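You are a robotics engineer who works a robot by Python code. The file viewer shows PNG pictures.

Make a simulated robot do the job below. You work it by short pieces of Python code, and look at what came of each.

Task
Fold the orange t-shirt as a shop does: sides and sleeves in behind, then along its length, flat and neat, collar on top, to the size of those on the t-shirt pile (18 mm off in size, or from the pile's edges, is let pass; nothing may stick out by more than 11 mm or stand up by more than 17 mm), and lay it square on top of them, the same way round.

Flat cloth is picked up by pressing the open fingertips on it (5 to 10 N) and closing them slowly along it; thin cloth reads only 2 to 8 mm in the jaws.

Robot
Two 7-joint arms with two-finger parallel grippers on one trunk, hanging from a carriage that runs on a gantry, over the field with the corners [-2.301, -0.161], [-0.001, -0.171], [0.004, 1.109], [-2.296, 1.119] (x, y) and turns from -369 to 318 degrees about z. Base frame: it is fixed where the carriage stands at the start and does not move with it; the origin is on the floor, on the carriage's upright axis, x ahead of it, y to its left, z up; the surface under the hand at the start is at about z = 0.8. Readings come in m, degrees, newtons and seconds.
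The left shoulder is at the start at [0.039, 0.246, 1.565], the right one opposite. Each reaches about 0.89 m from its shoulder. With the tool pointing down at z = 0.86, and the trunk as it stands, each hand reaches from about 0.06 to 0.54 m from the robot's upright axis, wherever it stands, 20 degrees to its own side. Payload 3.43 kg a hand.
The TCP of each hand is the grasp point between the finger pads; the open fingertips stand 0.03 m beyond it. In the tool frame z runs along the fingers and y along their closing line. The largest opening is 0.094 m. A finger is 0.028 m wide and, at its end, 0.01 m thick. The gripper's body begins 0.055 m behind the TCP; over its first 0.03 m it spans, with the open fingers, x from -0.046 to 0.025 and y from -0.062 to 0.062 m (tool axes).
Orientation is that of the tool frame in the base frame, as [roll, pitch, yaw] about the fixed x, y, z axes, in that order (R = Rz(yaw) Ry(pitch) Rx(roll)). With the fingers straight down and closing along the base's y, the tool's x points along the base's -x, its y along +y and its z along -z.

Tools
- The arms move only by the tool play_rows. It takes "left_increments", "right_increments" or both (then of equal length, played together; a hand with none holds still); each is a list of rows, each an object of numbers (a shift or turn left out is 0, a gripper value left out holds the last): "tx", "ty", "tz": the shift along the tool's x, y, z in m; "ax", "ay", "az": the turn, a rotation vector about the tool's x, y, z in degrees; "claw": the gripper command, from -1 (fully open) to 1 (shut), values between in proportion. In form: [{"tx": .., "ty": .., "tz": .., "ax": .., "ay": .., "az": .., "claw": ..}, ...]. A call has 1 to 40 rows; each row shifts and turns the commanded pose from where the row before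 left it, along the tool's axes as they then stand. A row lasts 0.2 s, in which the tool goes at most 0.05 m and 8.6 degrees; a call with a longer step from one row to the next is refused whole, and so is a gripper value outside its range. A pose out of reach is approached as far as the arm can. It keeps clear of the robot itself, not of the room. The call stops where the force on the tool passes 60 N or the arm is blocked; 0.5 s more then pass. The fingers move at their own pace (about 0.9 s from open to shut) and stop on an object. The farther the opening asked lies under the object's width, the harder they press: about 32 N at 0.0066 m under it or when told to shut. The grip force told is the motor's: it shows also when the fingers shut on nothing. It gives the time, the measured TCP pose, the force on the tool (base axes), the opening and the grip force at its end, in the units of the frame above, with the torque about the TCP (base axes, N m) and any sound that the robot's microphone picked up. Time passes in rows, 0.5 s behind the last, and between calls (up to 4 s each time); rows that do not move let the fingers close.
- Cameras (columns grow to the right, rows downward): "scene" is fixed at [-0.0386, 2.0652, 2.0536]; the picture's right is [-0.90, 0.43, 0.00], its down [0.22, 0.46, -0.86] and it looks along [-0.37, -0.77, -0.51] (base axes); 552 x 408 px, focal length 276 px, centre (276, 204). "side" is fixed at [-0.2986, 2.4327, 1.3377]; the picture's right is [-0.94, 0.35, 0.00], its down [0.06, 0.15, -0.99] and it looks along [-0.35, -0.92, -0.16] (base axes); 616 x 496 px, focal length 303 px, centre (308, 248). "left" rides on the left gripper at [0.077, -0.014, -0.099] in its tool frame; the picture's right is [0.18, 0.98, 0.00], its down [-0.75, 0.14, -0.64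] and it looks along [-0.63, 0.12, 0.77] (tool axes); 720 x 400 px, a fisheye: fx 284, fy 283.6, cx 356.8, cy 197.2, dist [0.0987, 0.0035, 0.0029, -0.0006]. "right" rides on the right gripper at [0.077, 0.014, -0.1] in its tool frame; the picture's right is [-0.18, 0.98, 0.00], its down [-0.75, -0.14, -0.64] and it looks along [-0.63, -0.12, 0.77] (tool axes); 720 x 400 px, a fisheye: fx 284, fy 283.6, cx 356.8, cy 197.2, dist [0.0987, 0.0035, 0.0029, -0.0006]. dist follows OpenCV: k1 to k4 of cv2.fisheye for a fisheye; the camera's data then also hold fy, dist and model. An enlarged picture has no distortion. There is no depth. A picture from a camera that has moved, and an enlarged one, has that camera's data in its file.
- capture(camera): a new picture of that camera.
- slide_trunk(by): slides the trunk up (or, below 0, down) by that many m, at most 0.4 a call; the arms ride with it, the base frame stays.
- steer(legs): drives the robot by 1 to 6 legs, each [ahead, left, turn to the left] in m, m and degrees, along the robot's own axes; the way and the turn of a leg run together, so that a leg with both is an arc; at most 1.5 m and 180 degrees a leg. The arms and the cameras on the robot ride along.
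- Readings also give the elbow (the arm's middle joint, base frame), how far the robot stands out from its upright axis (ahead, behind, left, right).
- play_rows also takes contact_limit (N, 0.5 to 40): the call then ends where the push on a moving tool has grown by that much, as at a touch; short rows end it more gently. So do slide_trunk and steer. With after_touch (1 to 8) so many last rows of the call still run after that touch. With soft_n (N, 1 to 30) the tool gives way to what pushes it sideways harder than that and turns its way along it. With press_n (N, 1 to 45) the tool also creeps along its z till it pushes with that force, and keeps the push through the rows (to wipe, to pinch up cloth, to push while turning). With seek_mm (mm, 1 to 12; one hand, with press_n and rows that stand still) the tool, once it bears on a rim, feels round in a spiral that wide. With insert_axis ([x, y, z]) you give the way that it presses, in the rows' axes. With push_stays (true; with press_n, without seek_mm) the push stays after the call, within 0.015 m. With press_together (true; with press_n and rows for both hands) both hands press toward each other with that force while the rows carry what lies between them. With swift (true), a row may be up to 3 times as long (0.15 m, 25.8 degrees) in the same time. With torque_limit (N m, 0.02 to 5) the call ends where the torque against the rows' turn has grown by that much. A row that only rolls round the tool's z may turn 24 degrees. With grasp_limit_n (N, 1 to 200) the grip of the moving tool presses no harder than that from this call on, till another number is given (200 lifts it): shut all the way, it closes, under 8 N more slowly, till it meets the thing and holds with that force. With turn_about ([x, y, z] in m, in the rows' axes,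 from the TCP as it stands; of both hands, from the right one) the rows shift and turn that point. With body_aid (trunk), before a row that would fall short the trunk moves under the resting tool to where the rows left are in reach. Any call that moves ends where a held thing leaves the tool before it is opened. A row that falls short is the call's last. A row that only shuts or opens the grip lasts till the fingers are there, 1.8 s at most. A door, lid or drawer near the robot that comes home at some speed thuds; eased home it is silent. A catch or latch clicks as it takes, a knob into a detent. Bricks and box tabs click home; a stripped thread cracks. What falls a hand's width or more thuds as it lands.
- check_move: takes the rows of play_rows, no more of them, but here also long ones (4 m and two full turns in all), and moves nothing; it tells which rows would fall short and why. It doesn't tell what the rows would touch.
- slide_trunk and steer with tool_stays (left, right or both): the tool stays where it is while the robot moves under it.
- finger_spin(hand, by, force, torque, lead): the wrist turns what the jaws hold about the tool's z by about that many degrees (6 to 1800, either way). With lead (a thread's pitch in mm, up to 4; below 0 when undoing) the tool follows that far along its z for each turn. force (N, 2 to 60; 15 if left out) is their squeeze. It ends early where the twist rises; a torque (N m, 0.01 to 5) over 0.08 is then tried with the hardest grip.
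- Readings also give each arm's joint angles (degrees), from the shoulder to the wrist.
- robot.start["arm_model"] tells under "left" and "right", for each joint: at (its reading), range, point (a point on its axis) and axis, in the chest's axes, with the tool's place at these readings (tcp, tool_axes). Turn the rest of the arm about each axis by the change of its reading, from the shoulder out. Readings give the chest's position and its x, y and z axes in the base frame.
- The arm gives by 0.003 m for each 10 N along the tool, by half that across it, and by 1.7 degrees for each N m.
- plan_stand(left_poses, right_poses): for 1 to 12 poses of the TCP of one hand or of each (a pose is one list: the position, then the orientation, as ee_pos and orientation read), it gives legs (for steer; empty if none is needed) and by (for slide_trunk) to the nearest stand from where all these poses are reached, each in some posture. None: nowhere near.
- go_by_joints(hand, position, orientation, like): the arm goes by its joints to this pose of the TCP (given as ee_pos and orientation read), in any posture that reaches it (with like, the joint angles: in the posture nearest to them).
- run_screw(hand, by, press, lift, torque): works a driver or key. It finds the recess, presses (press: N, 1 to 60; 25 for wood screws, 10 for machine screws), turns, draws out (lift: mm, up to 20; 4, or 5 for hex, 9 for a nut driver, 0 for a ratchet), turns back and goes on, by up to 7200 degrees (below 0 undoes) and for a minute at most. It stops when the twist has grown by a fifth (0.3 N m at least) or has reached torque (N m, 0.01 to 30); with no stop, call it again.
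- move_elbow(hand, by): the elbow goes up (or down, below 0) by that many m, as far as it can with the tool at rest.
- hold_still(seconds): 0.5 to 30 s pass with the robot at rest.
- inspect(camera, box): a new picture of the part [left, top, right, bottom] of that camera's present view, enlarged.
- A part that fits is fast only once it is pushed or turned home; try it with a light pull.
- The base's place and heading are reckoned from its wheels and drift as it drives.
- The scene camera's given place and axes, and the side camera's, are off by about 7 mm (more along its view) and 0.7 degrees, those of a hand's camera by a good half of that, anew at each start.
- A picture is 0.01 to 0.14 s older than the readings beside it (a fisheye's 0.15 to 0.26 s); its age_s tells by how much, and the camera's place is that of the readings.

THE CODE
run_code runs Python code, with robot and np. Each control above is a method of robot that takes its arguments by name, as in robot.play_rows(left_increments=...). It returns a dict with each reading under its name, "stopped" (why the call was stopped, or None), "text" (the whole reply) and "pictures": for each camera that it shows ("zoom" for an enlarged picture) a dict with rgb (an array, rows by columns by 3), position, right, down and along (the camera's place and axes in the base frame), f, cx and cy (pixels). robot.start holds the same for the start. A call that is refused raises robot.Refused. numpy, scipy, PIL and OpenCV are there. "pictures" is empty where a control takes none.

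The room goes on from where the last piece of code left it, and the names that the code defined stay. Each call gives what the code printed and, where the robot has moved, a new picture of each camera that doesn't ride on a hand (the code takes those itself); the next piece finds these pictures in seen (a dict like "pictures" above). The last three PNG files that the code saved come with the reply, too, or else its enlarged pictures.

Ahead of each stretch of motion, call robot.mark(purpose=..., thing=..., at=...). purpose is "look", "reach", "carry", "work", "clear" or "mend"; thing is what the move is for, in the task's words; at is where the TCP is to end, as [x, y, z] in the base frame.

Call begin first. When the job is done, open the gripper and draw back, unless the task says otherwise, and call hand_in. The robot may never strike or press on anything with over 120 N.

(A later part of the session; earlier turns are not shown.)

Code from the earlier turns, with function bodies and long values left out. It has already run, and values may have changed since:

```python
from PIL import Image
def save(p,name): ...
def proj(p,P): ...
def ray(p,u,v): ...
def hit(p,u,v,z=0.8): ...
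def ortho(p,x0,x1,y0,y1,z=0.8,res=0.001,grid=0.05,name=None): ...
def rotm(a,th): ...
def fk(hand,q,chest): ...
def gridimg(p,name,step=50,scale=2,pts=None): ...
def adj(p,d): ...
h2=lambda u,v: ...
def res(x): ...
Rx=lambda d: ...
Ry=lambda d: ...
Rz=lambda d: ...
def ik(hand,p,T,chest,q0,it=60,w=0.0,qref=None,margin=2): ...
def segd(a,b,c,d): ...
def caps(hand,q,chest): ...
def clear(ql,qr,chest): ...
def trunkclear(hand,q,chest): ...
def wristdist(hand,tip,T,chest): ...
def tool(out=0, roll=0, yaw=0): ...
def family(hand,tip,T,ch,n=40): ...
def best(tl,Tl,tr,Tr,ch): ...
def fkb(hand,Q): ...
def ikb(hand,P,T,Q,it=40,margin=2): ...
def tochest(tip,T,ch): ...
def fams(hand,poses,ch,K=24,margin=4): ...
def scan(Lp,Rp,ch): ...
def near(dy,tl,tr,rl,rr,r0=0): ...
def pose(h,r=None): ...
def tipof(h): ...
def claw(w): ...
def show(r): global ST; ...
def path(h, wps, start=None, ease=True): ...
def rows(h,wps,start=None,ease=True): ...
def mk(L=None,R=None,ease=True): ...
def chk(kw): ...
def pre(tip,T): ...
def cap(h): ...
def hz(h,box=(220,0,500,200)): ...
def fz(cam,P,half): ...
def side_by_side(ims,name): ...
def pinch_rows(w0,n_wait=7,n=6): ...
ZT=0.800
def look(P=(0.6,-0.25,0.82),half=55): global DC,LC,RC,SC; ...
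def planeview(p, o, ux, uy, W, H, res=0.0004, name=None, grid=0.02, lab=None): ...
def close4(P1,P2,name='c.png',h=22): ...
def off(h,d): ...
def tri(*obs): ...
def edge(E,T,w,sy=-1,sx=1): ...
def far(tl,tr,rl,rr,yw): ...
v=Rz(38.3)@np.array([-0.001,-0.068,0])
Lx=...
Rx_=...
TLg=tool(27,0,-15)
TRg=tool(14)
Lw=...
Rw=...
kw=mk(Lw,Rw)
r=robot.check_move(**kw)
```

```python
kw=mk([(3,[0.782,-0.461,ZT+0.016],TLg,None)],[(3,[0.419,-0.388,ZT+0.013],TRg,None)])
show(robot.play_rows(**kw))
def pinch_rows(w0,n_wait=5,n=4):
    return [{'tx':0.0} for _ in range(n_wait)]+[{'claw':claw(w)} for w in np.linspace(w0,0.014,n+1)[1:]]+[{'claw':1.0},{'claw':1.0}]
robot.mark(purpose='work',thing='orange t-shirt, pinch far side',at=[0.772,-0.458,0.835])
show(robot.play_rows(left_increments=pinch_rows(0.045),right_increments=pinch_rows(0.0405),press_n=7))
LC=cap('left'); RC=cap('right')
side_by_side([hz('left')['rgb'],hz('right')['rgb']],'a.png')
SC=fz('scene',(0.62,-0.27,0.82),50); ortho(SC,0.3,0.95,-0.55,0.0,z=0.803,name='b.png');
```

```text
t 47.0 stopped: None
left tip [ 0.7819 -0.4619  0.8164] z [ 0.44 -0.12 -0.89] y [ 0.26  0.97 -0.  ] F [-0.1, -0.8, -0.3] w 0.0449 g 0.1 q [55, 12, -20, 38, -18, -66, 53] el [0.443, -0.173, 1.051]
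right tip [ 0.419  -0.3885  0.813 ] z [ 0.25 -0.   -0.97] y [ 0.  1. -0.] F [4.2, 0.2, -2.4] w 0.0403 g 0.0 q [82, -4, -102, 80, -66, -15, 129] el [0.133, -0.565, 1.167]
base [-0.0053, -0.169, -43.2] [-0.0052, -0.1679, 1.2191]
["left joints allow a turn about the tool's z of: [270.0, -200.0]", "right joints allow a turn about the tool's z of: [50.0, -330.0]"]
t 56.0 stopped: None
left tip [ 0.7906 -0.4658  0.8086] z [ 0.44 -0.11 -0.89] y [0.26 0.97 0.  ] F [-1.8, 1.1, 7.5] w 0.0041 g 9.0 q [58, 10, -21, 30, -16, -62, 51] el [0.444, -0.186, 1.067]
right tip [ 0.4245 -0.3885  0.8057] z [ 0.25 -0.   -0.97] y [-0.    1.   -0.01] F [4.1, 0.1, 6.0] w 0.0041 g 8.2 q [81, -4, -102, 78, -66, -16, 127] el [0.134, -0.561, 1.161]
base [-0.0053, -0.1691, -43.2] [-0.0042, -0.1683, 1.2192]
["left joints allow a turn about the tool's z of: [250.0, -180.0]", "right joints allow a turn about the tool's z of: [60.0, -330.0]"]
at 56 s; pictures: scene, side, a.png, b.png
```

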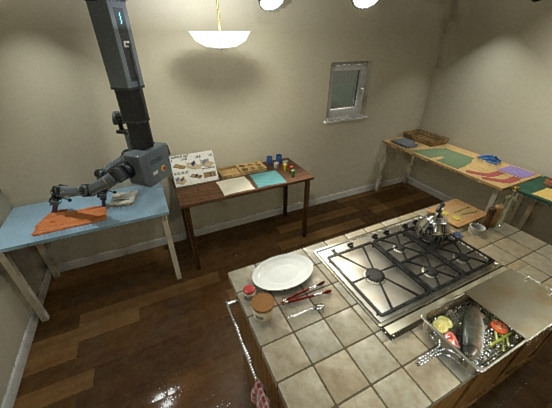

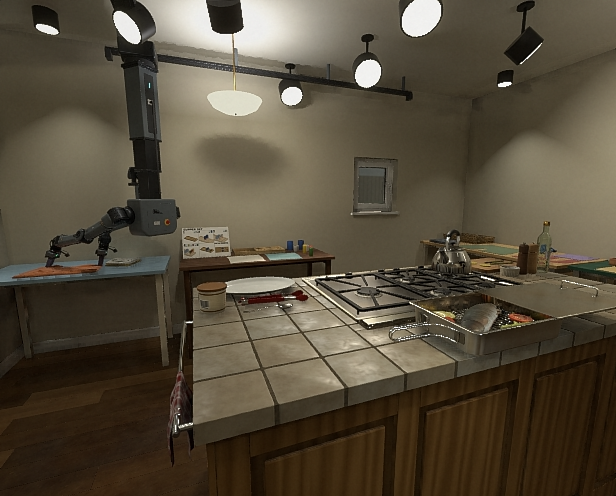

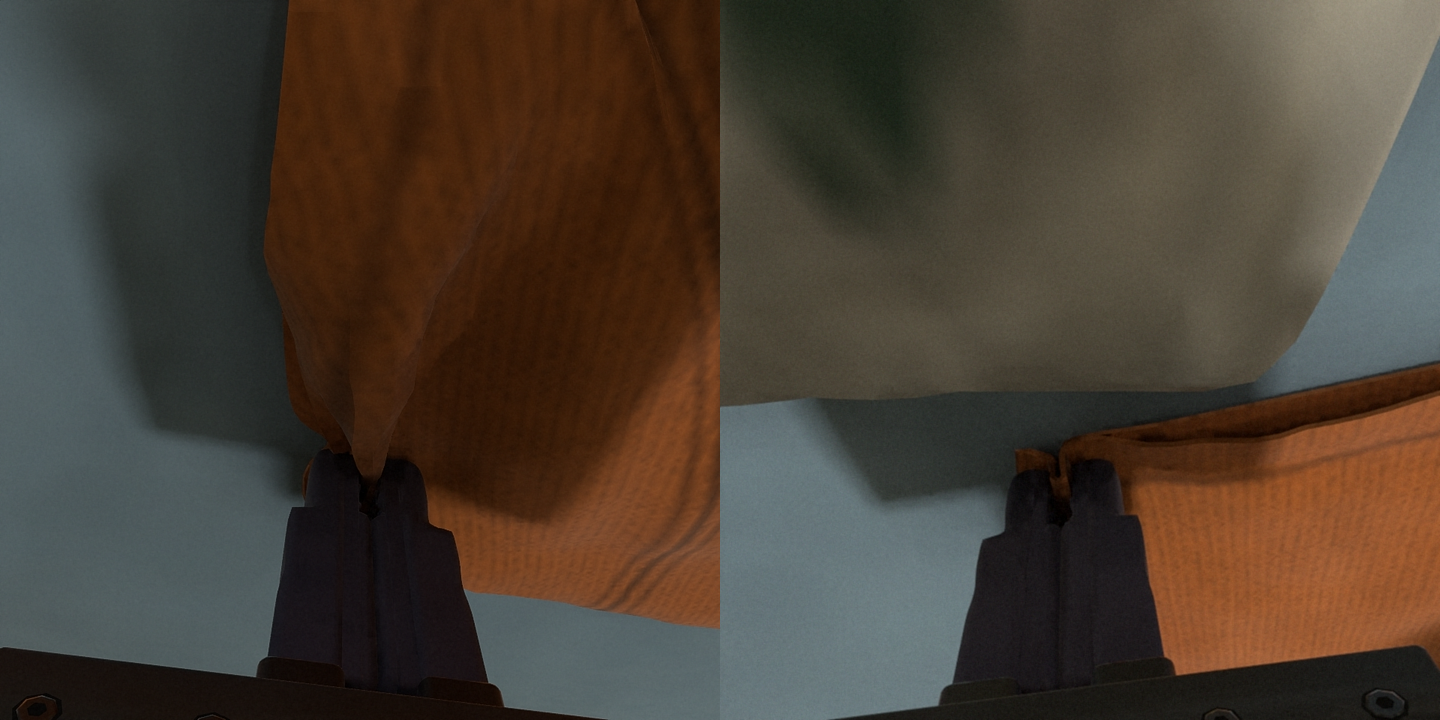

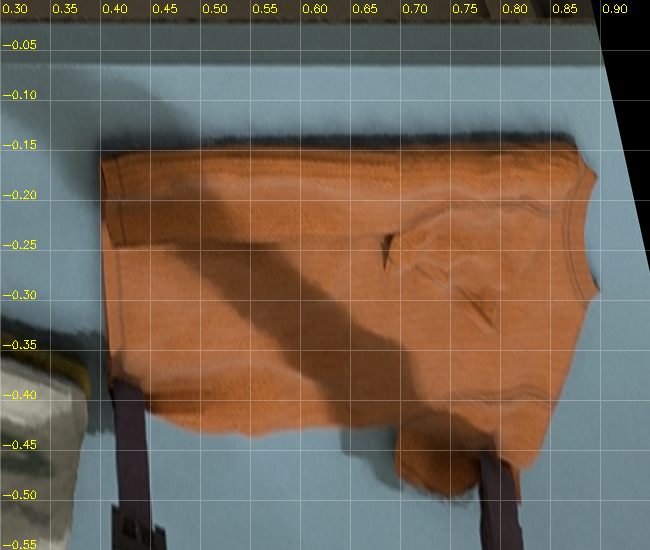

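```python
Lw=[(5,[0.788,-0.428,ZT+0.075],tool(27,-4,-11),None),(10,[0.786,-0.345,ZT+0.108],tool(26,-12,-3),None),(15,[0.784,-0.275,ZT+0.088],tool(25,-22,5),None)]
Rw=[(5,[0.424,-0.379,ZT+0.028],tool(15,-6),None),(10,[0.424,-0.360,ZT+0.044],tool(16,-14),None),(15,[0.424,-0.338,ZT+0.044],tool(17,-20),None)]
kw=mk(Lw,Rw); r=robot.check_move(**kw); print(r['text'])
for hd in (-20,-14,-8,-3):
    ch=[-0.004,-0.168,1.219,hd]
    Lp=[(Lw[-1][1],Lw[-1][2]),([0.783,-0.22,ZT+0.035],tool(24,-35,12)),([0.77,-0.17,ZT+0.03],tool(18,-15))]
    Rp=[(Rw[-1][1],Rw[-1][2]),([0.424,-0.294,ZT+0.024],tool(14,-50)),([0.42,-0.25,ZT+0.03],tool(14,-25))]
    print(hd,scan(Lp,Rp,ch),[round(wristdist('left',np.array(p),T,ch),3) for p,T in Lp])
```

```text
every row is in reach
-20  [13  0  ---] [13  0  ---] [16  0  ---] [np.float64(0.64), np.float64(0.621), np.float64(0.635)]
-14  [19  0  ---] [18  0  ---] [12  0  ---] [np.float64(0.665), np.float64(0.645), np.float64(0.66)]
-8  [15  0  ---] [12  0  ---] [ 9  0  ---] [np.float64(0.691), np.float64(0.67), np.float64(0.685)]
-3  [ 0  1  ---] [13  0  ---] [ 0  0  ---] [np.float64(0.712), np.float64(0.69), np.float64(0.706)]
at 56 s; pictures: scene, side
```

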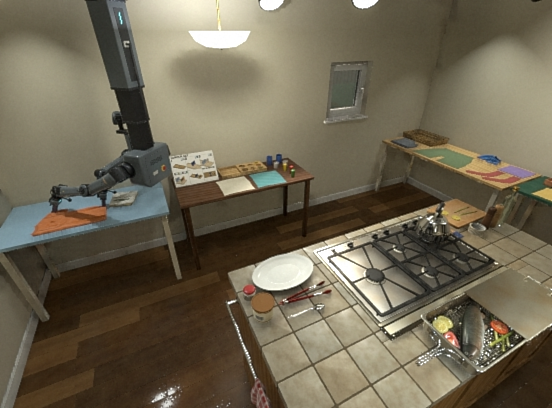

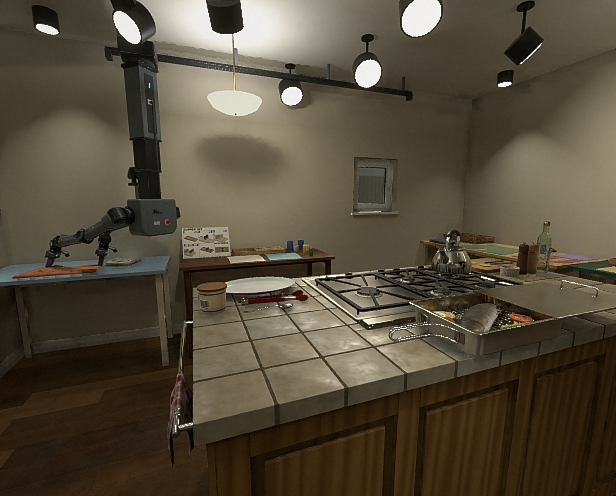

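```python
Lp=[(Lw[-1][1],Lw[-1][2]),([0.783,-0.22,ZT+0.035],tool(24,-35,12)),([0.77,-0.17,ZT+0.03],tool(18,-15))]
Rp=[(Rw[-1][1],Rw[-1][2]),([0.424,-0.294,ZT+0.024],tool(17,-45)),([0.42,-0.25,ZT+0.03],tool(17,-25))]
for hz_ in (1.219,1.30):
  for ya in (-0.168,-0.10,-0.04,0.02):
    for hd in (-43,-36,-29,-22):
        ch=[-0.004,ya,hz_,hd]
        print(ch,scan(Lp,Rp,ch),[round(float(wristdist('left',np.array(p),T,ch)),3) for p,T in Lp])
```

```text
[-0.004, -0.168, 1.219, -43]  [20 10  161] [18  0  ---] [19  3  161] [0.548, 0.538, 0.551]
[-0.004, -0.168, 1.219, -36]  [14 16  195] [15  0  ---] [17 13  164] [0.575, 0.561, 0.574]
[-0.004, -0.168, 1.219, -29]  [13 16  193] [14  0  ---] [20  4  142] [0.603, 0.586, 0.6]
[-0.004, -0.168, 1.219, -22]  [12 10  195] [14  0  ---] [16  0  ---] [0.632, 0.613, 0.627]
[-0.004, -0.1, 1.219, -43]  [17 13  105] [16  9  187] [15  7  168] [0.576, 0.556, 0.568]
[-0.004, -0.1, 1.219, -36]  [14 20  158] [12  3  186] [18  6  181] [0.603, 0.581, 0.593]
[-0.004, -0.1, 1.219, -29]  [13 13  172] [15  0  ---] [16  6  183] [0.632, 0.607, 0.62]
[-0.004, -0.1, 1.219, -22]  [12 12  195] [18  0  ---] [14  0  ---] [0.662, 0.635, 0.648]
[-0.004, -0.04, 1.219, -43]  [17 16  156] [10 13  187] [12 11  198] [0.605, 0.578, 0.588]
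[-0.004, -0.04, 1.219, -36]  [13 14  192] [20 10  187] [18 14  198] [0.634, 0.604, 0.615]
[-0.004, -0.04, 1.219, -29]  [14 12  195] [16  0  ---] [14 10  198] [0.663, 0.632, 0.643]
[-0.004, -0.04, 1.219, -22]  [13 12  171] [17  0  ---] [15 11  147] [0.693, 0.66, 0.672]
[-0.004, 0.02, 1.219, -43]  [21  9  195] [20 10  187] [15 15  113] [0.639, 0.605, 0.614]
[-0.004, 0.02, 1.219, -36]  [14 11  195] [20 16   26] [15 12  159] [0.668, 0.632, 0.642]
[-0.004, 0.02, 1.219, -29]  [ 6  7  168] [20 15  183] [15 10  155] [0.698, 0.661, 0.67]
[-0.004, 0.02, 1.219, -22]  [ 0 15  ---] [19  7  151] [ 4 12  131] [0.728, 0.69, 0.7]
[-0.004, -0.168, 1.3, -43]  [13 12  195] [15  0  ---] [13 11   59] [0.575, 0.576, 0.584]
[-0.004, -0.168, 1.3, -36]  [16 17  178] [15 15  -18] [15 10  187] [0.6, 0.597, 0.606]
[-0.004, -0.168, 1.3, -29]  [15 11  195] [13 13   43] [15 16  158] [0.627, 0.621, 0.63]
[-0.004, -0.168, 1.3, -22]  [18 10  177] [15 12  157] [20  9  140] [0.655, 0.646, 0.656]
[-0.004, -0.1, 1.3, -43]  [20 16  195] [14 14  105] [18 17  186] [0.601, 0.592, 0.599]
[-0.004, -0.1, 1.3, -36]  [12 14  195] [15 14  131] [17 10  198] [0.628, 0.616, 0.623]
[-0.004, -0.1, 1.3, -29]  [14  5  195] [16 10  154] [17 15  198] [0.656, 0.641, 0.649]
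[-0.004, -0.1, 1.3, -22]  [11 11  183] [15  9  137] [19 13  146] [0.684, 0.668, 0.676]
[-0.004, -0.04, 1.3, -43]  [20 14   73] [17 15  187] [16 13  198] [0.63, 0.613, 0.619]
[-0.004, -0.04, 1.3, -36]  [15 15  195] [20 18  187] [15 10  184] [0.657, 0.638, 0.644]
[-0.004, -0.04, 1.3, -29]  [16 13  195] [16  7  143] [16  8  185] [0.686, 0.664, 0.671]
[-0.004, -0.04, 1.3, -22]  [ 0 15  ---] [16  8  158] [ 4 12  114] [0.715, 0.691, 0.699]
[-0.004, 0.02, 1.3, -43]  [13 12  195] [22 14  187] [17 11  170] [0.662, 0.639, 0.643]
[-0.004, 0.02, 1.3, -36]  [13 15  173] [15  3  187] [18 10  196] [0.691, 0.665, 0.67]
[-0.004, 0.02, 1.3, -29]  [ 0 12  ---] [20 10  160] [ 8 16  162] [0.719, 0.692, 0.697]
[-0.004, 0.02, 1.3, -22]  [ 0 14  ---] [ 0 12  ---] [ 0 10  ---] [0.748, 0.719, 0.725]
at 56 s; pictures: none, as the robot has not moved
```

```python
for tr_,rr_,yw_ in ((22,-25,0),(22,-25,5),(25,-30,8),(20,-22,3)):
    Lx=Lw+[(21,[0.783,-0.225,ZT+0.04],tool(24,-35,12),None),(25,[0.783,-0.19,ZT+0.05],tool(22,-28,8),None),(32,[0.77,-0.16,ZT+0.03],tool(18,-15),None)]
    Rx_=Rw[:2]+[(15,[0.424,-0.338,ZT+0.044],tool(19,-20,yw_/2),None),(21,[0.424,-0.294,ZT+0.024],tool(tr_,rr_,yw_),None),(25,[0.424,-0.275,ZT+0.035],tool(tr_,-15,yw_),None),(32,[0.42,-0.27,ZT+0.025],tool(18,-15),None)]
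    print(tr_,rr_,yw_,robot.check_move(**mk(Lx,Rx_))['text'][:170])
```

```text
22 -25 0 right hand would fall short: row 18, 19, 20 (row 18: joint 2, 5 at its end (1 is at the shoulder); short by 0.01 m and 1.0 degrees; the last pose is in reach with the tru
22 -25 5 right hand would fall short: row 20 (row 20: joint 2, 5 at its end (1 is at the shoulder); short by 0.01 m and 1.0 degrees; the last pose is in reach with the trunk moved
25 -30 8 right hand would fall short: row 20 (row 20: joint 2, 5 at its end (1 is at the shoulder); short by 0.011 m and 2.0 degrees; the last pose is in reach with the trunk move
20 -22 3 right hand would fall short: row 20 (row 20: joint 2, 5 at its end (1 is at the shoulder); short by 0.01 m and 1.0 degrees; the last pose is in reach with the trunk moved
at 56 s; pictures: scene, side
```

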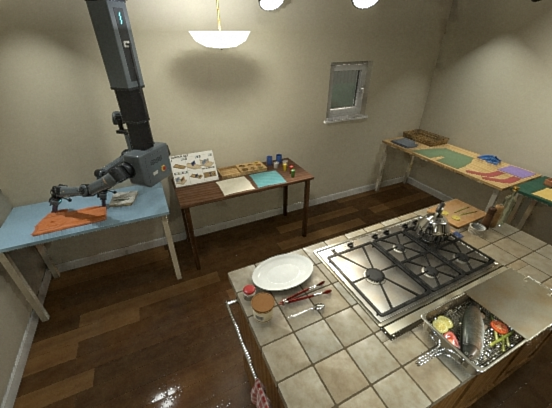

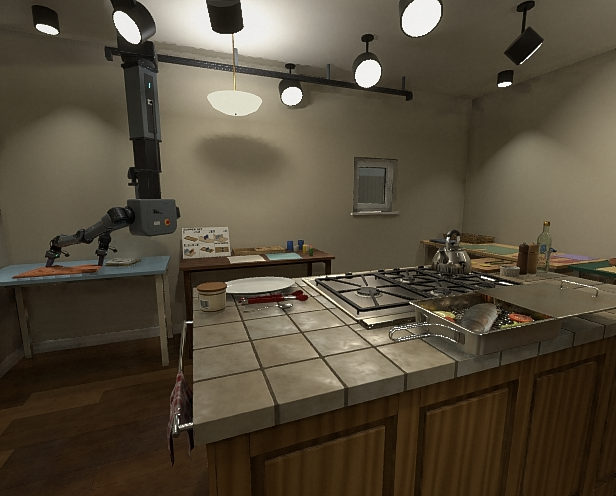

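```python
robot.mark(purpose='work',thing='orange t-shirt, fold far side and sleeve in',at=[0.77,-0.21,0.86])
show(robot.play_rows(**mk(Lw,Rw)))
v=Rz(43.2)@np.array([-0.001,0.155,0])
show(robot.steer(legs=[[float(v[0]),float(v[1]),0.0]],tool_stays='both'))
Lw2=[(7,[0.783,-0.228,ZT+0.045],tool(24,-35,12),None),(9,[0.783,-0.228,ZT+0.045],tool(24,-35,12),None)]
Rw2=[(7,[0.424,-0.303,ZT+0.029],tool(16,-48),None),(9,[0.424,-0.303,ZT+0.029],tool(16,-48),None)]
kw=mk(Lw2,Rw2); chk(kw)
look()
SC=fz('scene',(0.62,-0.27,0.82),50); ortho(SC,0.3,0.95,-0.55,0.0,z=0.803,name='c.png');
```

```text
t 59.5 stopped: None
left tip [ 0.7819 -0.2726  0.8828] z [ 0.45 -0.3  -0.84] y [-0.08  0.92 -0.37] F [0.8, 1.0, -0.5] w 0.0039 g 8.5 q [30, 8, 29, 86, -33, -84, 56] el [0.371, -0.102, 0.942]
right tip [ 0.4217 -0.3382  0.8404] z [ 0.28 -0.32 -0.9 ] y [ 0.    0.94 -0.34] F [3.1, -0.4, -0.4] w 0.0039 g 7.8 q [89, -23, -109, 76, -79, -22, 145] el [0.184, -0.463, 1.201]
base [-0.0053, -0.1691, -43.2] [-0.0053, -0.168, 1.2186]
["left joints allow a turn about the tool's z of: [320.0, -200.0]", "right joints allow a turn about the tool's z of: [30.0, -310.0]"]
t 63.3 stopped: None
left tip [ 0.7812 -0.2717  0.8831] z [ 0.45 -0.3  -0.84] y [-0.08  0.92 -0.37] F [0.3, 0.5, -0.9] w 0.0039 g 7.9 q [42, 11, 2, 66, -19, -74, 66] el [0.413, 0.02, 0.992]
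right tip [ 0.4207 -0.3377  0.8404] z [ 0.28 -0.32 -0.9 ] y [ 0.    0.94 -0.34] F [2.5, 1.4, -0.6] w 0.0039 g 7.3 q [91, -4, -111, 82, -70, -21, 130] el [0.134, -0.412, 1.216]
base [-0.0046, -0.0154, -43.4] [-0.007, -0.0123, 1.2197]
left_increments 9 max step 0.0133 3.1
right_increments 9 max step 0.0107 6.04
right hand would fall short: row 6, 7 (row 6: joint 2, 5 at its end (1 is at the shoulder); short by 0.007 m and 4.0 degrees; another posture of the arm reaches the last pose; with body_aid the robot looks for a place from which the rows are in reach)
at 63 s; pictures: scene, side, a.png, b.png, c.png
```

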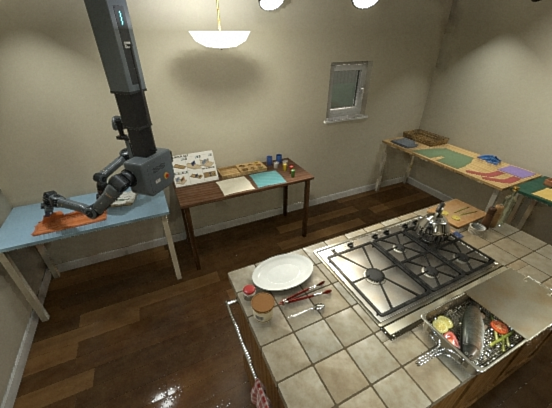

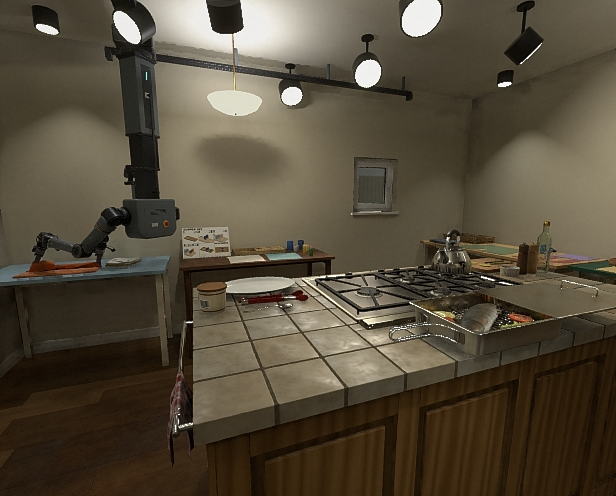

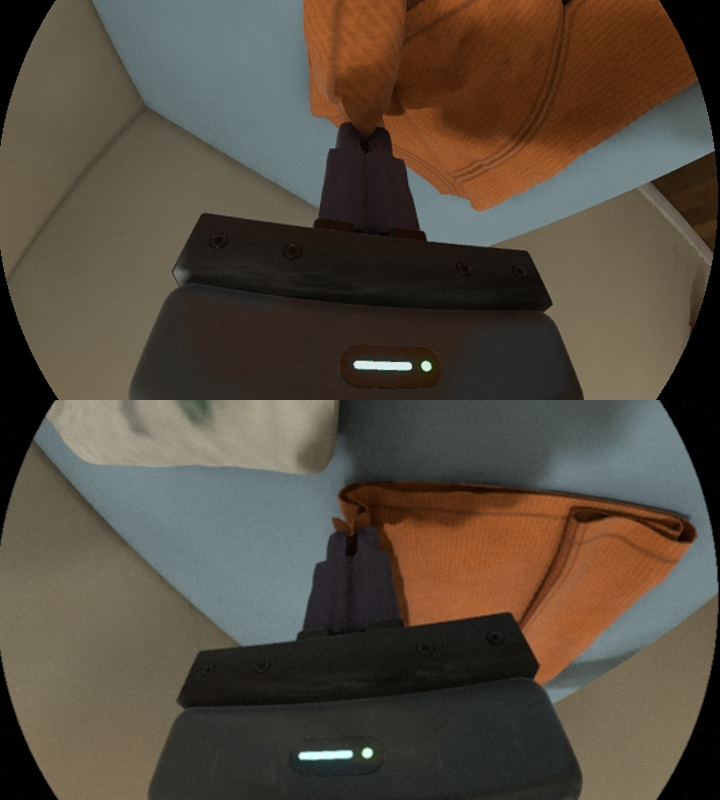

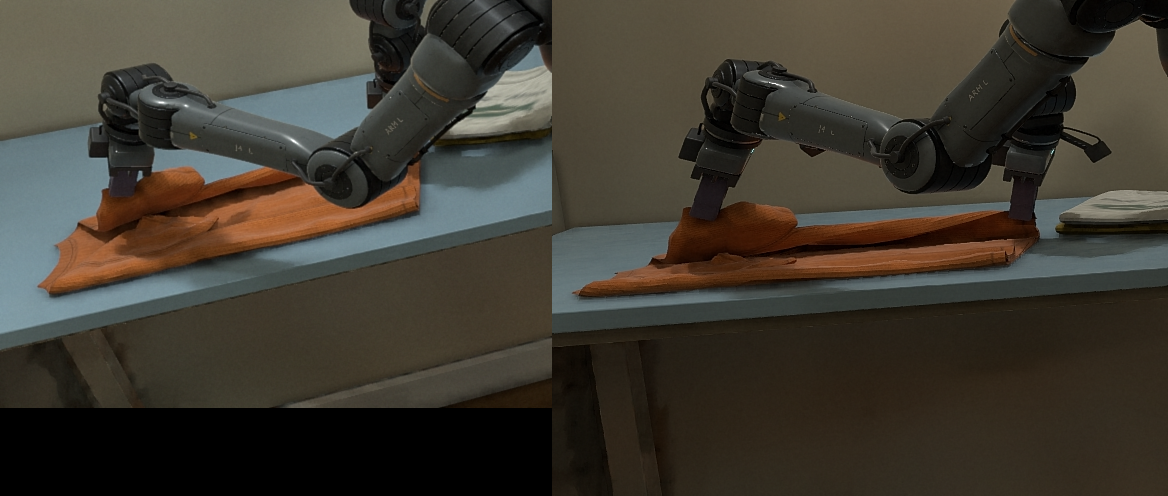

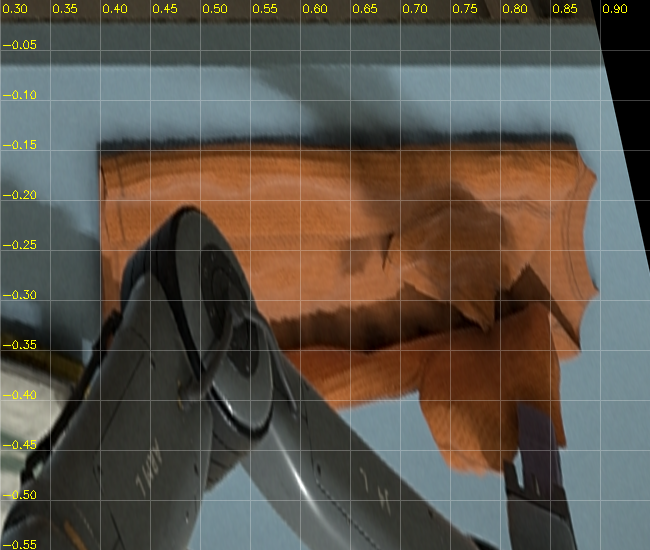

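```python
Rw2=[(7,[0.423,-0.303,ZT+0.029],tool(19,-39,2),None),(9,[0.423,-0.303,ZT+0.029],tool(19,-39,2),None)]
kw=mk(Lw2,Rw2); r=robot.check_move(**kw); print(r['text'])
if 'every row' in r['text']:
    show(robot.play_rows(**kw))
    LC=cap('left'); RC=cap('right'); zl=hz('left',(200,0,520,220)); zr=hz('right',(240,20,500,200))
    side_by_side([zl['rgb'],zr['rgb']],'a.png')
    im1=planeview(RC,[0.403,-0.12,0.86],[0,-1,0],[0,0,-1],0.26,0.08,res=0.00025,grid=0.01)
    im2=planeview(LC,[0.64,-0.10,0.808],[1,0,0],[0,-1,0],0.28,0.28,res=0.0005,grid=0.02)
    Image.fromarray(np.vstack([im1,np.pad(im2,((0,0),(0,im1.shape[1]-im2.shape[1]),(0,0)))])).save('b.png')
    close4([0.77,-0.23,0.82],[0.5,-0.23,0.82])
```

```text
every row is in reach
t 65.3 stopped: None
left tip [ 0.7827 -0.2279  0.8455] z [ 0.51 -0.43 -0.75] y [-0.17  0.8  -0.58] F [-0.7, 0.4, -0.2] w 0.0039 g 7.9 q [30, 8, 14, 75, -20, -63, 68] el [0.37, 0.051, 0.945]
right tip [ 0.4233 -0.3027  0.8295] z [ 0.35 -0.58 -0.73] y [-0.03  0.78 -0.63] F [4.4, -0.5, 2.2] w 0.0039 g 7.6 q [88, -20, -120, 76, -80, -33, 140] el [0.176, -0.326, 1.196]
base [-0.0046, -0.0153, -43.4] [-0.0069, -0.0121, 1.2197]
["left joints allow a turn about the tool's z of: [360.0, -110.0]", "right joints allow a turn about the tool's z of: [30.0, -310.0]"]
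at 65 s; pictures: scene, side, a.png, b.png, c.png
```

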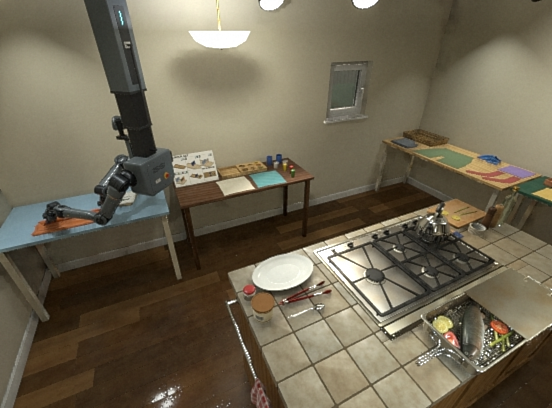

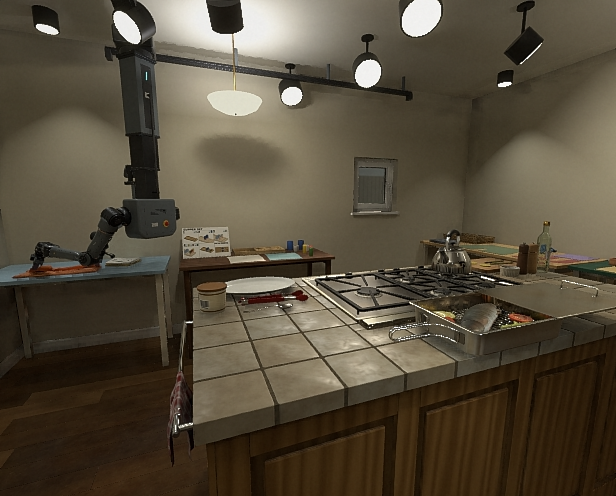

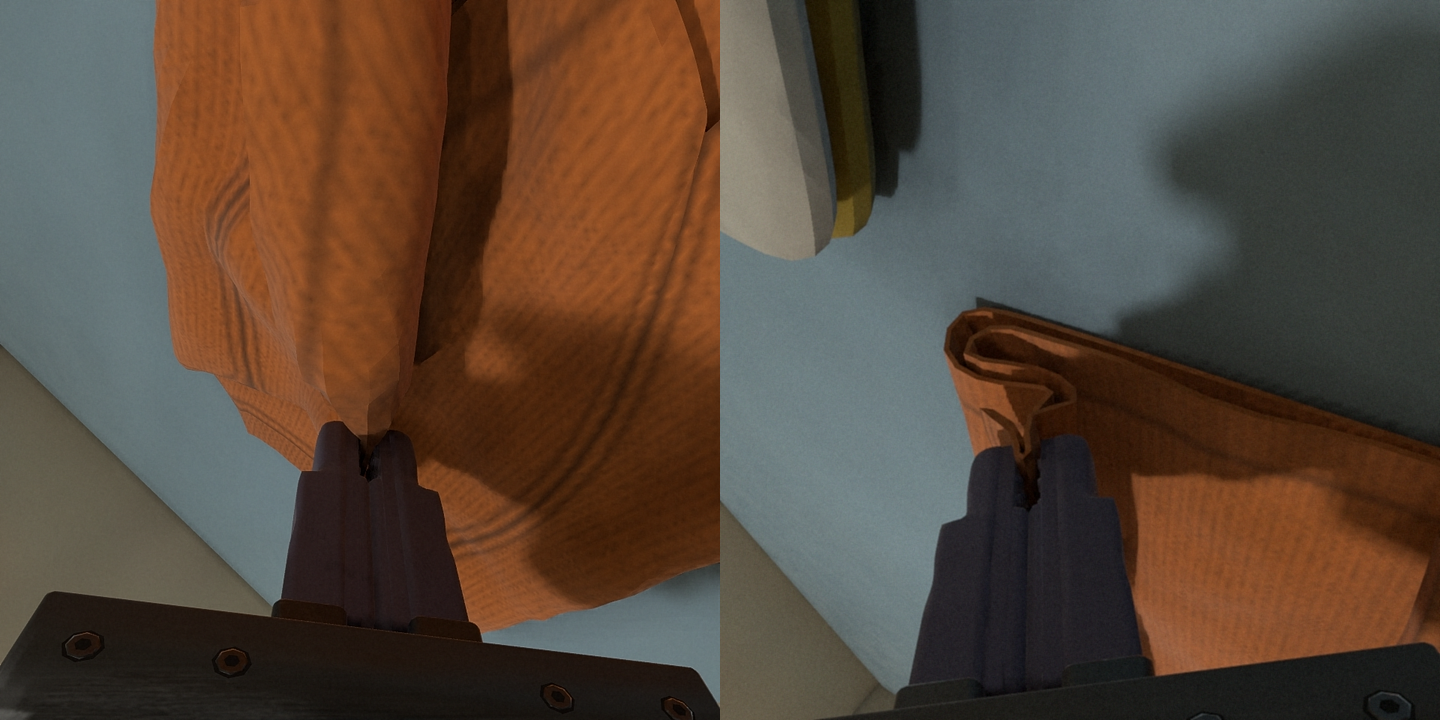

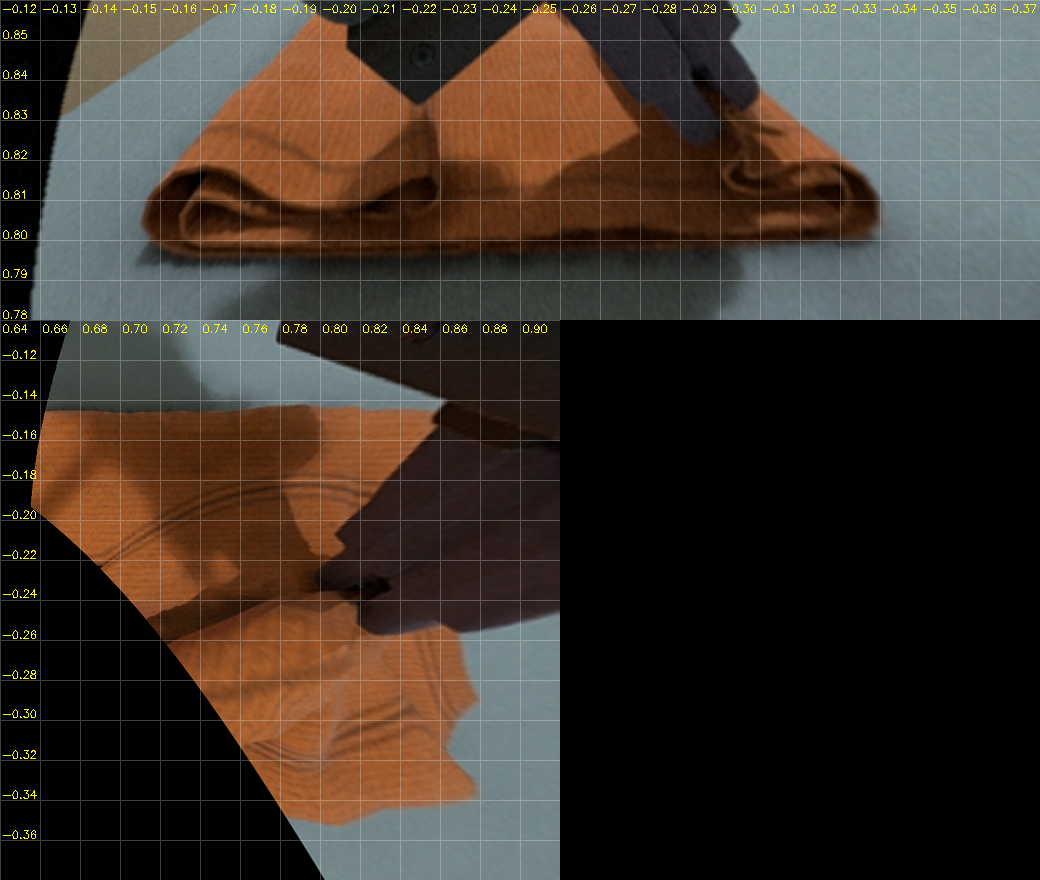

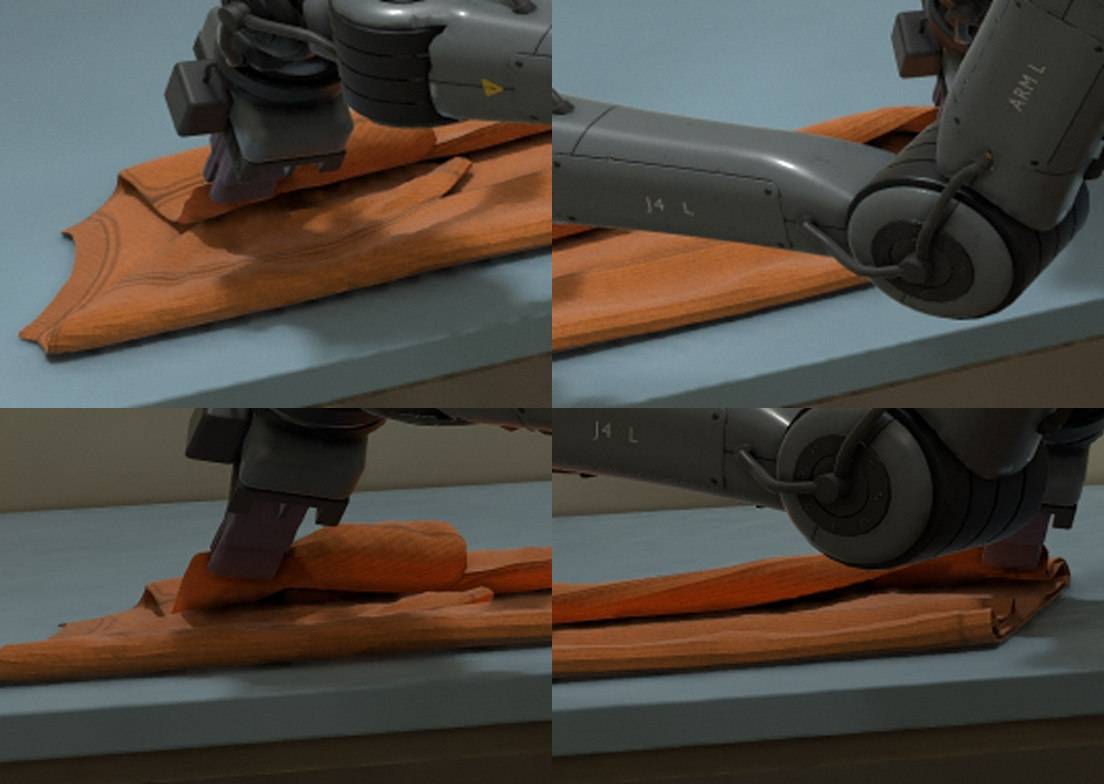

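```python
robot.mark(purpose='clear',thing='orange t-shirt, let go of far side',at=[0.77,-0.19,0.875])
a,TLc=off('left',[0,-0.006,0.002]); b,TRc=off('right',[0,-0.013,-0.002])
Lw=[(1,*off('left',[0,-0.001,0.002]),0.016),(4,a,TLc,0.05),(5,a,TLc,0.05),(10,a+[0,0.030,0.004],tool(22,-24,6),0.05),(13,a+[0,0.030,0.004],tool(22,-24,6),0.05)]
Rw=[(1,*off('right',[0,-0.002,0]),0.014),(4,b,tool(19,-37,2),0.04),(5,b,tool(19,-37,2),0.04),(10,b+[0,0.036,0.0],tool(17,-25,0),0.04),(13,b+[0,0.036,0.0],tool(17,-25,0),0.04)]
kw=mk(Lw,Rw); r=robot.check_move(**kw); print(r['text'])
if 'every row' in r['text']:
    show(robot.play_rows(**kw))
    LC=cap('left'); RC=cap('right'); zl=hz('left',(170,0,490,220)); zr=hz('right',(200,20,460,200))
    side_by_side([zl['rgb'],zr['rgb']],'a.png')
    im1=planeview(RC,[0.402,-0.12,0.86],[0,-1,0],[0,0,-1],0.26,0.08,res=0.00025,grid=0.01)
    im2=planeview(LC,[0.64,-0.10,0.825],[1,0,0],[0,-1,0],0.28,0.28,res=0.0005,grid=0.02)
    Image.fromarray(np.vstack([im1,np.pad(im2,((0,0),(0,im1.shape[1]-im2.shape[1]),(0,0)))])).save('b.png')
    close4([0.77,-0.23,0.82],[0.5,-0.23,0.82])
```

```text
every row is in reach
t 68.0 stopped: None
left tip [ 0.7847 -0.2034  0.8512] z [ 0.41 -0.34 -0.85] y [-0.09  0.91 -0.41] F [-0.7, 0.6, -1.4] w 0.0499 g 0.1 q [35, 10, 16, 71, -28, -74, 63] el [0.393, 0.045, 0.964]
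right tip [ 0.4226 -0.276   0.8384] z [ 0.29 -0.41 -0.87] y [ 0.01  0.91 -0.42] F [3.0, -0.9, 1.0] w 0.0398 g 0.0 q [89, -14, -111, 78, -78, -26, 138] el [0.165, -0.356, 1.203]
base [-0.0046, -0.0153, -43.4] [-0.007, -0.012, 1.2197]
["left joints allow a turn about the tool's z of: [360.0, -180.0]", "right joints allow a turn about the tool's z of: [30.0, -320.0]"]
at 68 s; pictures: scene, side, a.png, b.png, c.png
```

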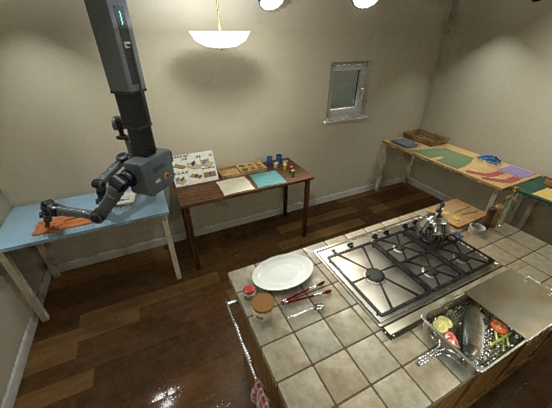

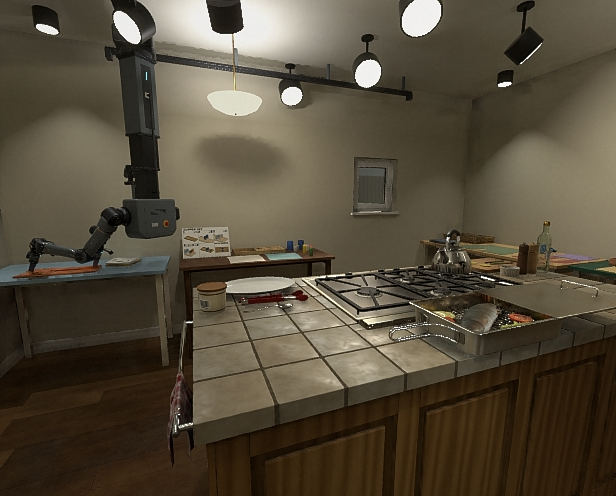

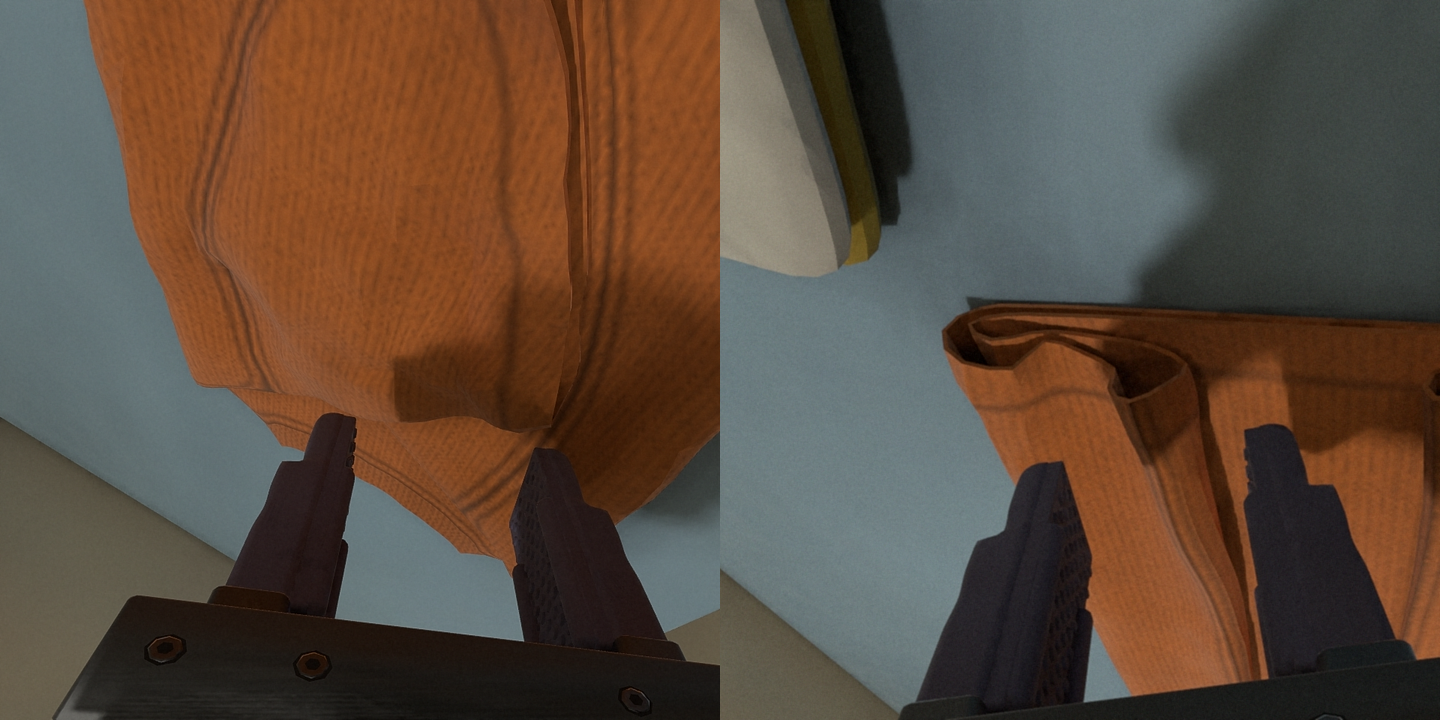

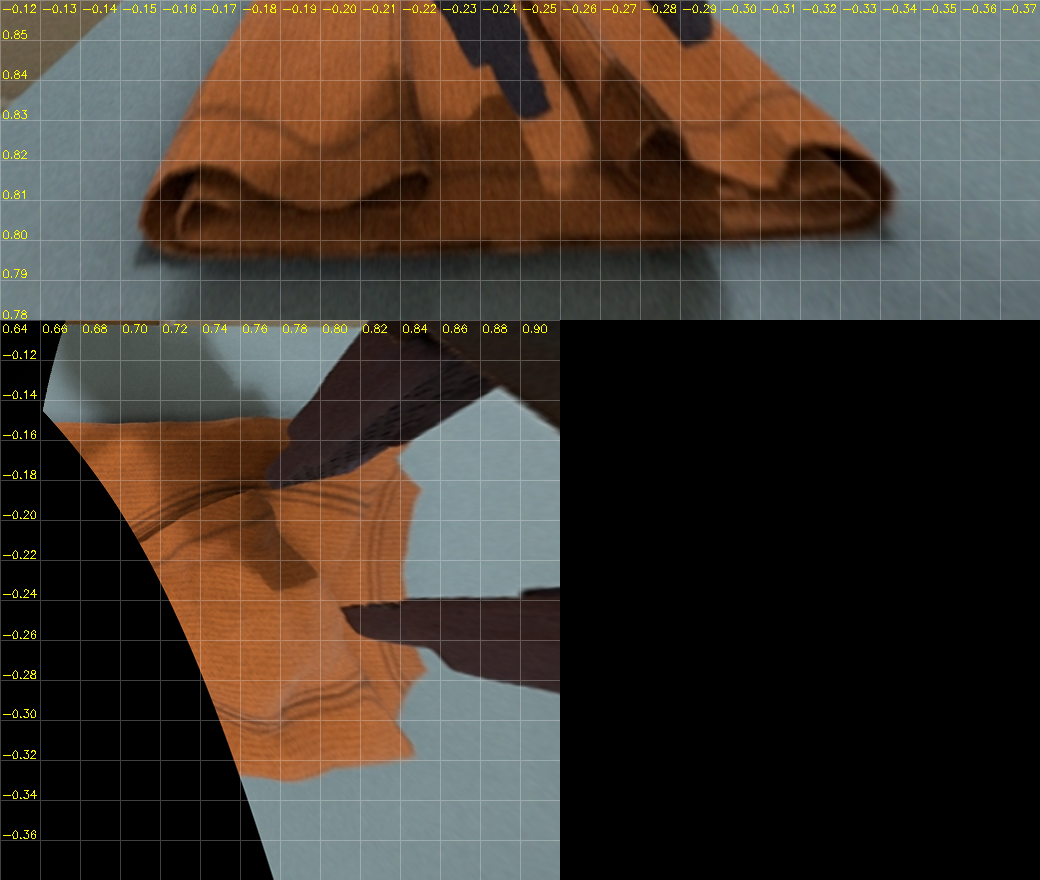

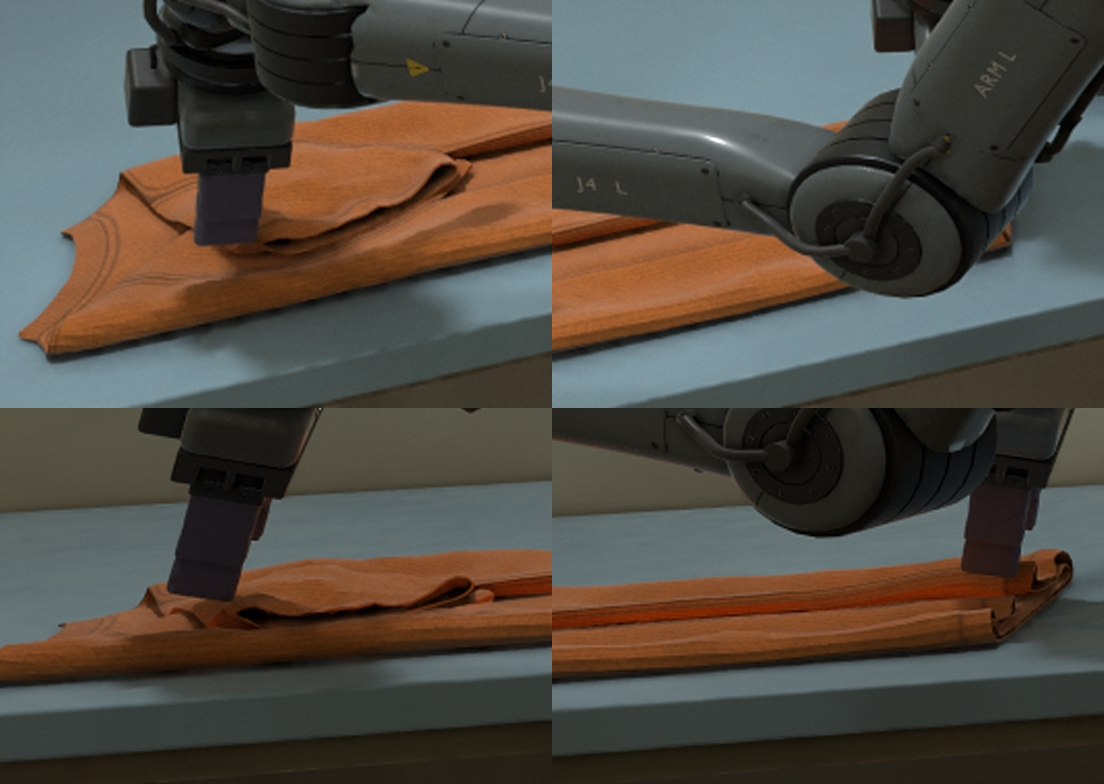

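```python
TR=tool(14,-18)
e=lambda E,T=TR:edge(E,T,0.04,sy=1)
Rw=[(3,e([0.406,-0.280,0.843]),TR,None),(6,e([0.404,-0.318,0.836]),TR,None),(9,e([0.404,-0.318,0.816]),TR,None),(13,e([0.403,-0.283,0.814]),TR,None),(17,e([0.403,-0.250,0.814]),TR,None),(20,e([0.403,-0.238,0.845]),TR,None)]
kw=mk(None,Rw); r=robot.check_move(**kw); print(r['text'])
if 'every row' in r['text']:
    robot.mark(purpose='work',thing='orange t-shirt, smooth far side flat',at=[0.41,-0.26,0.885])
    show(robot.play_rows(**kw))
    robot.mark(purpose='reach',thing='orange t-shirt, hem',at=[0.437,-0.25,0.835])
    show(robot.slide_trunk(by=0.09))
    LC=cap('left'); RC=cap('right')
    Image.fromarray(np.vstack([LC['rgb'],RC['rgb']])).save('a.png')
    side_by_side([planeview(RC,[0.30,-0.08,0.808],[1,0,0],[0,-1,0],0.34,0.34,res=0.0005,grid=0.02),planeview(LC,[0.64,-0.08,0.808],[1,0,0],[0,-1,0],0.30,0.34,res=0.0005,grid=0.02)],'b.png')
    close4([0.77,-0.23,0.82],[0.5,-0.23,0.82])
```

```text
every row is in reach
t 72.5 stopped: None
left tip [ 0.7846 -0.2034  0.8511] z [ 0.41 -0.34 -0.85] y [-0.09  0.91 -0.41] F [0.5, -0.5, -1.2] w 0.0499 g 0.0 q [35, 11, 16, 71, -28, -74, 64] el [0.394, 0.046, 0.964]
right tip [ 0.4164 -0.2641  0.8572] z [ 0.24 -0.29 -0.92] y [-0.01  0.95 -0.3 ] F [4.5, -0.7, 0.4] w 0.0398 g 0.0 q [93, -12, -109, 81, -75, -16, 138] el [0.158, -0.37, 1.226]
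base [-0.0046, -0.0153, -43.4] [-0.007, -0.012, 1.2197]
["right joints allow a turn about the tool's z of: [30.0, -320.0]"]
t 74.1 stopped: None
left tip [ 0.7842 -0.2027  0.9404] z [ 0.41 -0.34 -0.85] y [-0.09  0.91 -0.41] F [0.6, 0.1, -1.5] w 0.0499 g 0.0 q [34, 11, 16, 71, -29, -74, 64] el [0.394, 0.046, 1.054]
right tip [ 0.4163 -0.2636  0.9469] z [ 0.24 -0.29 -0.93] y [-0.01  0.95 -0.3 ] F [3.3, -0.2, 2.6] w 0.0398 g 0.0 q [93, -12, -109, 81, -75, -16, 138] el [0.159, -0.369, 1.318]
base [-0.0046, -0.0153, -43.4] [-0.0072, -0.0119, 1.3097]
at 74 s; pictures: scene, side, a.png, b.png, c.png
```

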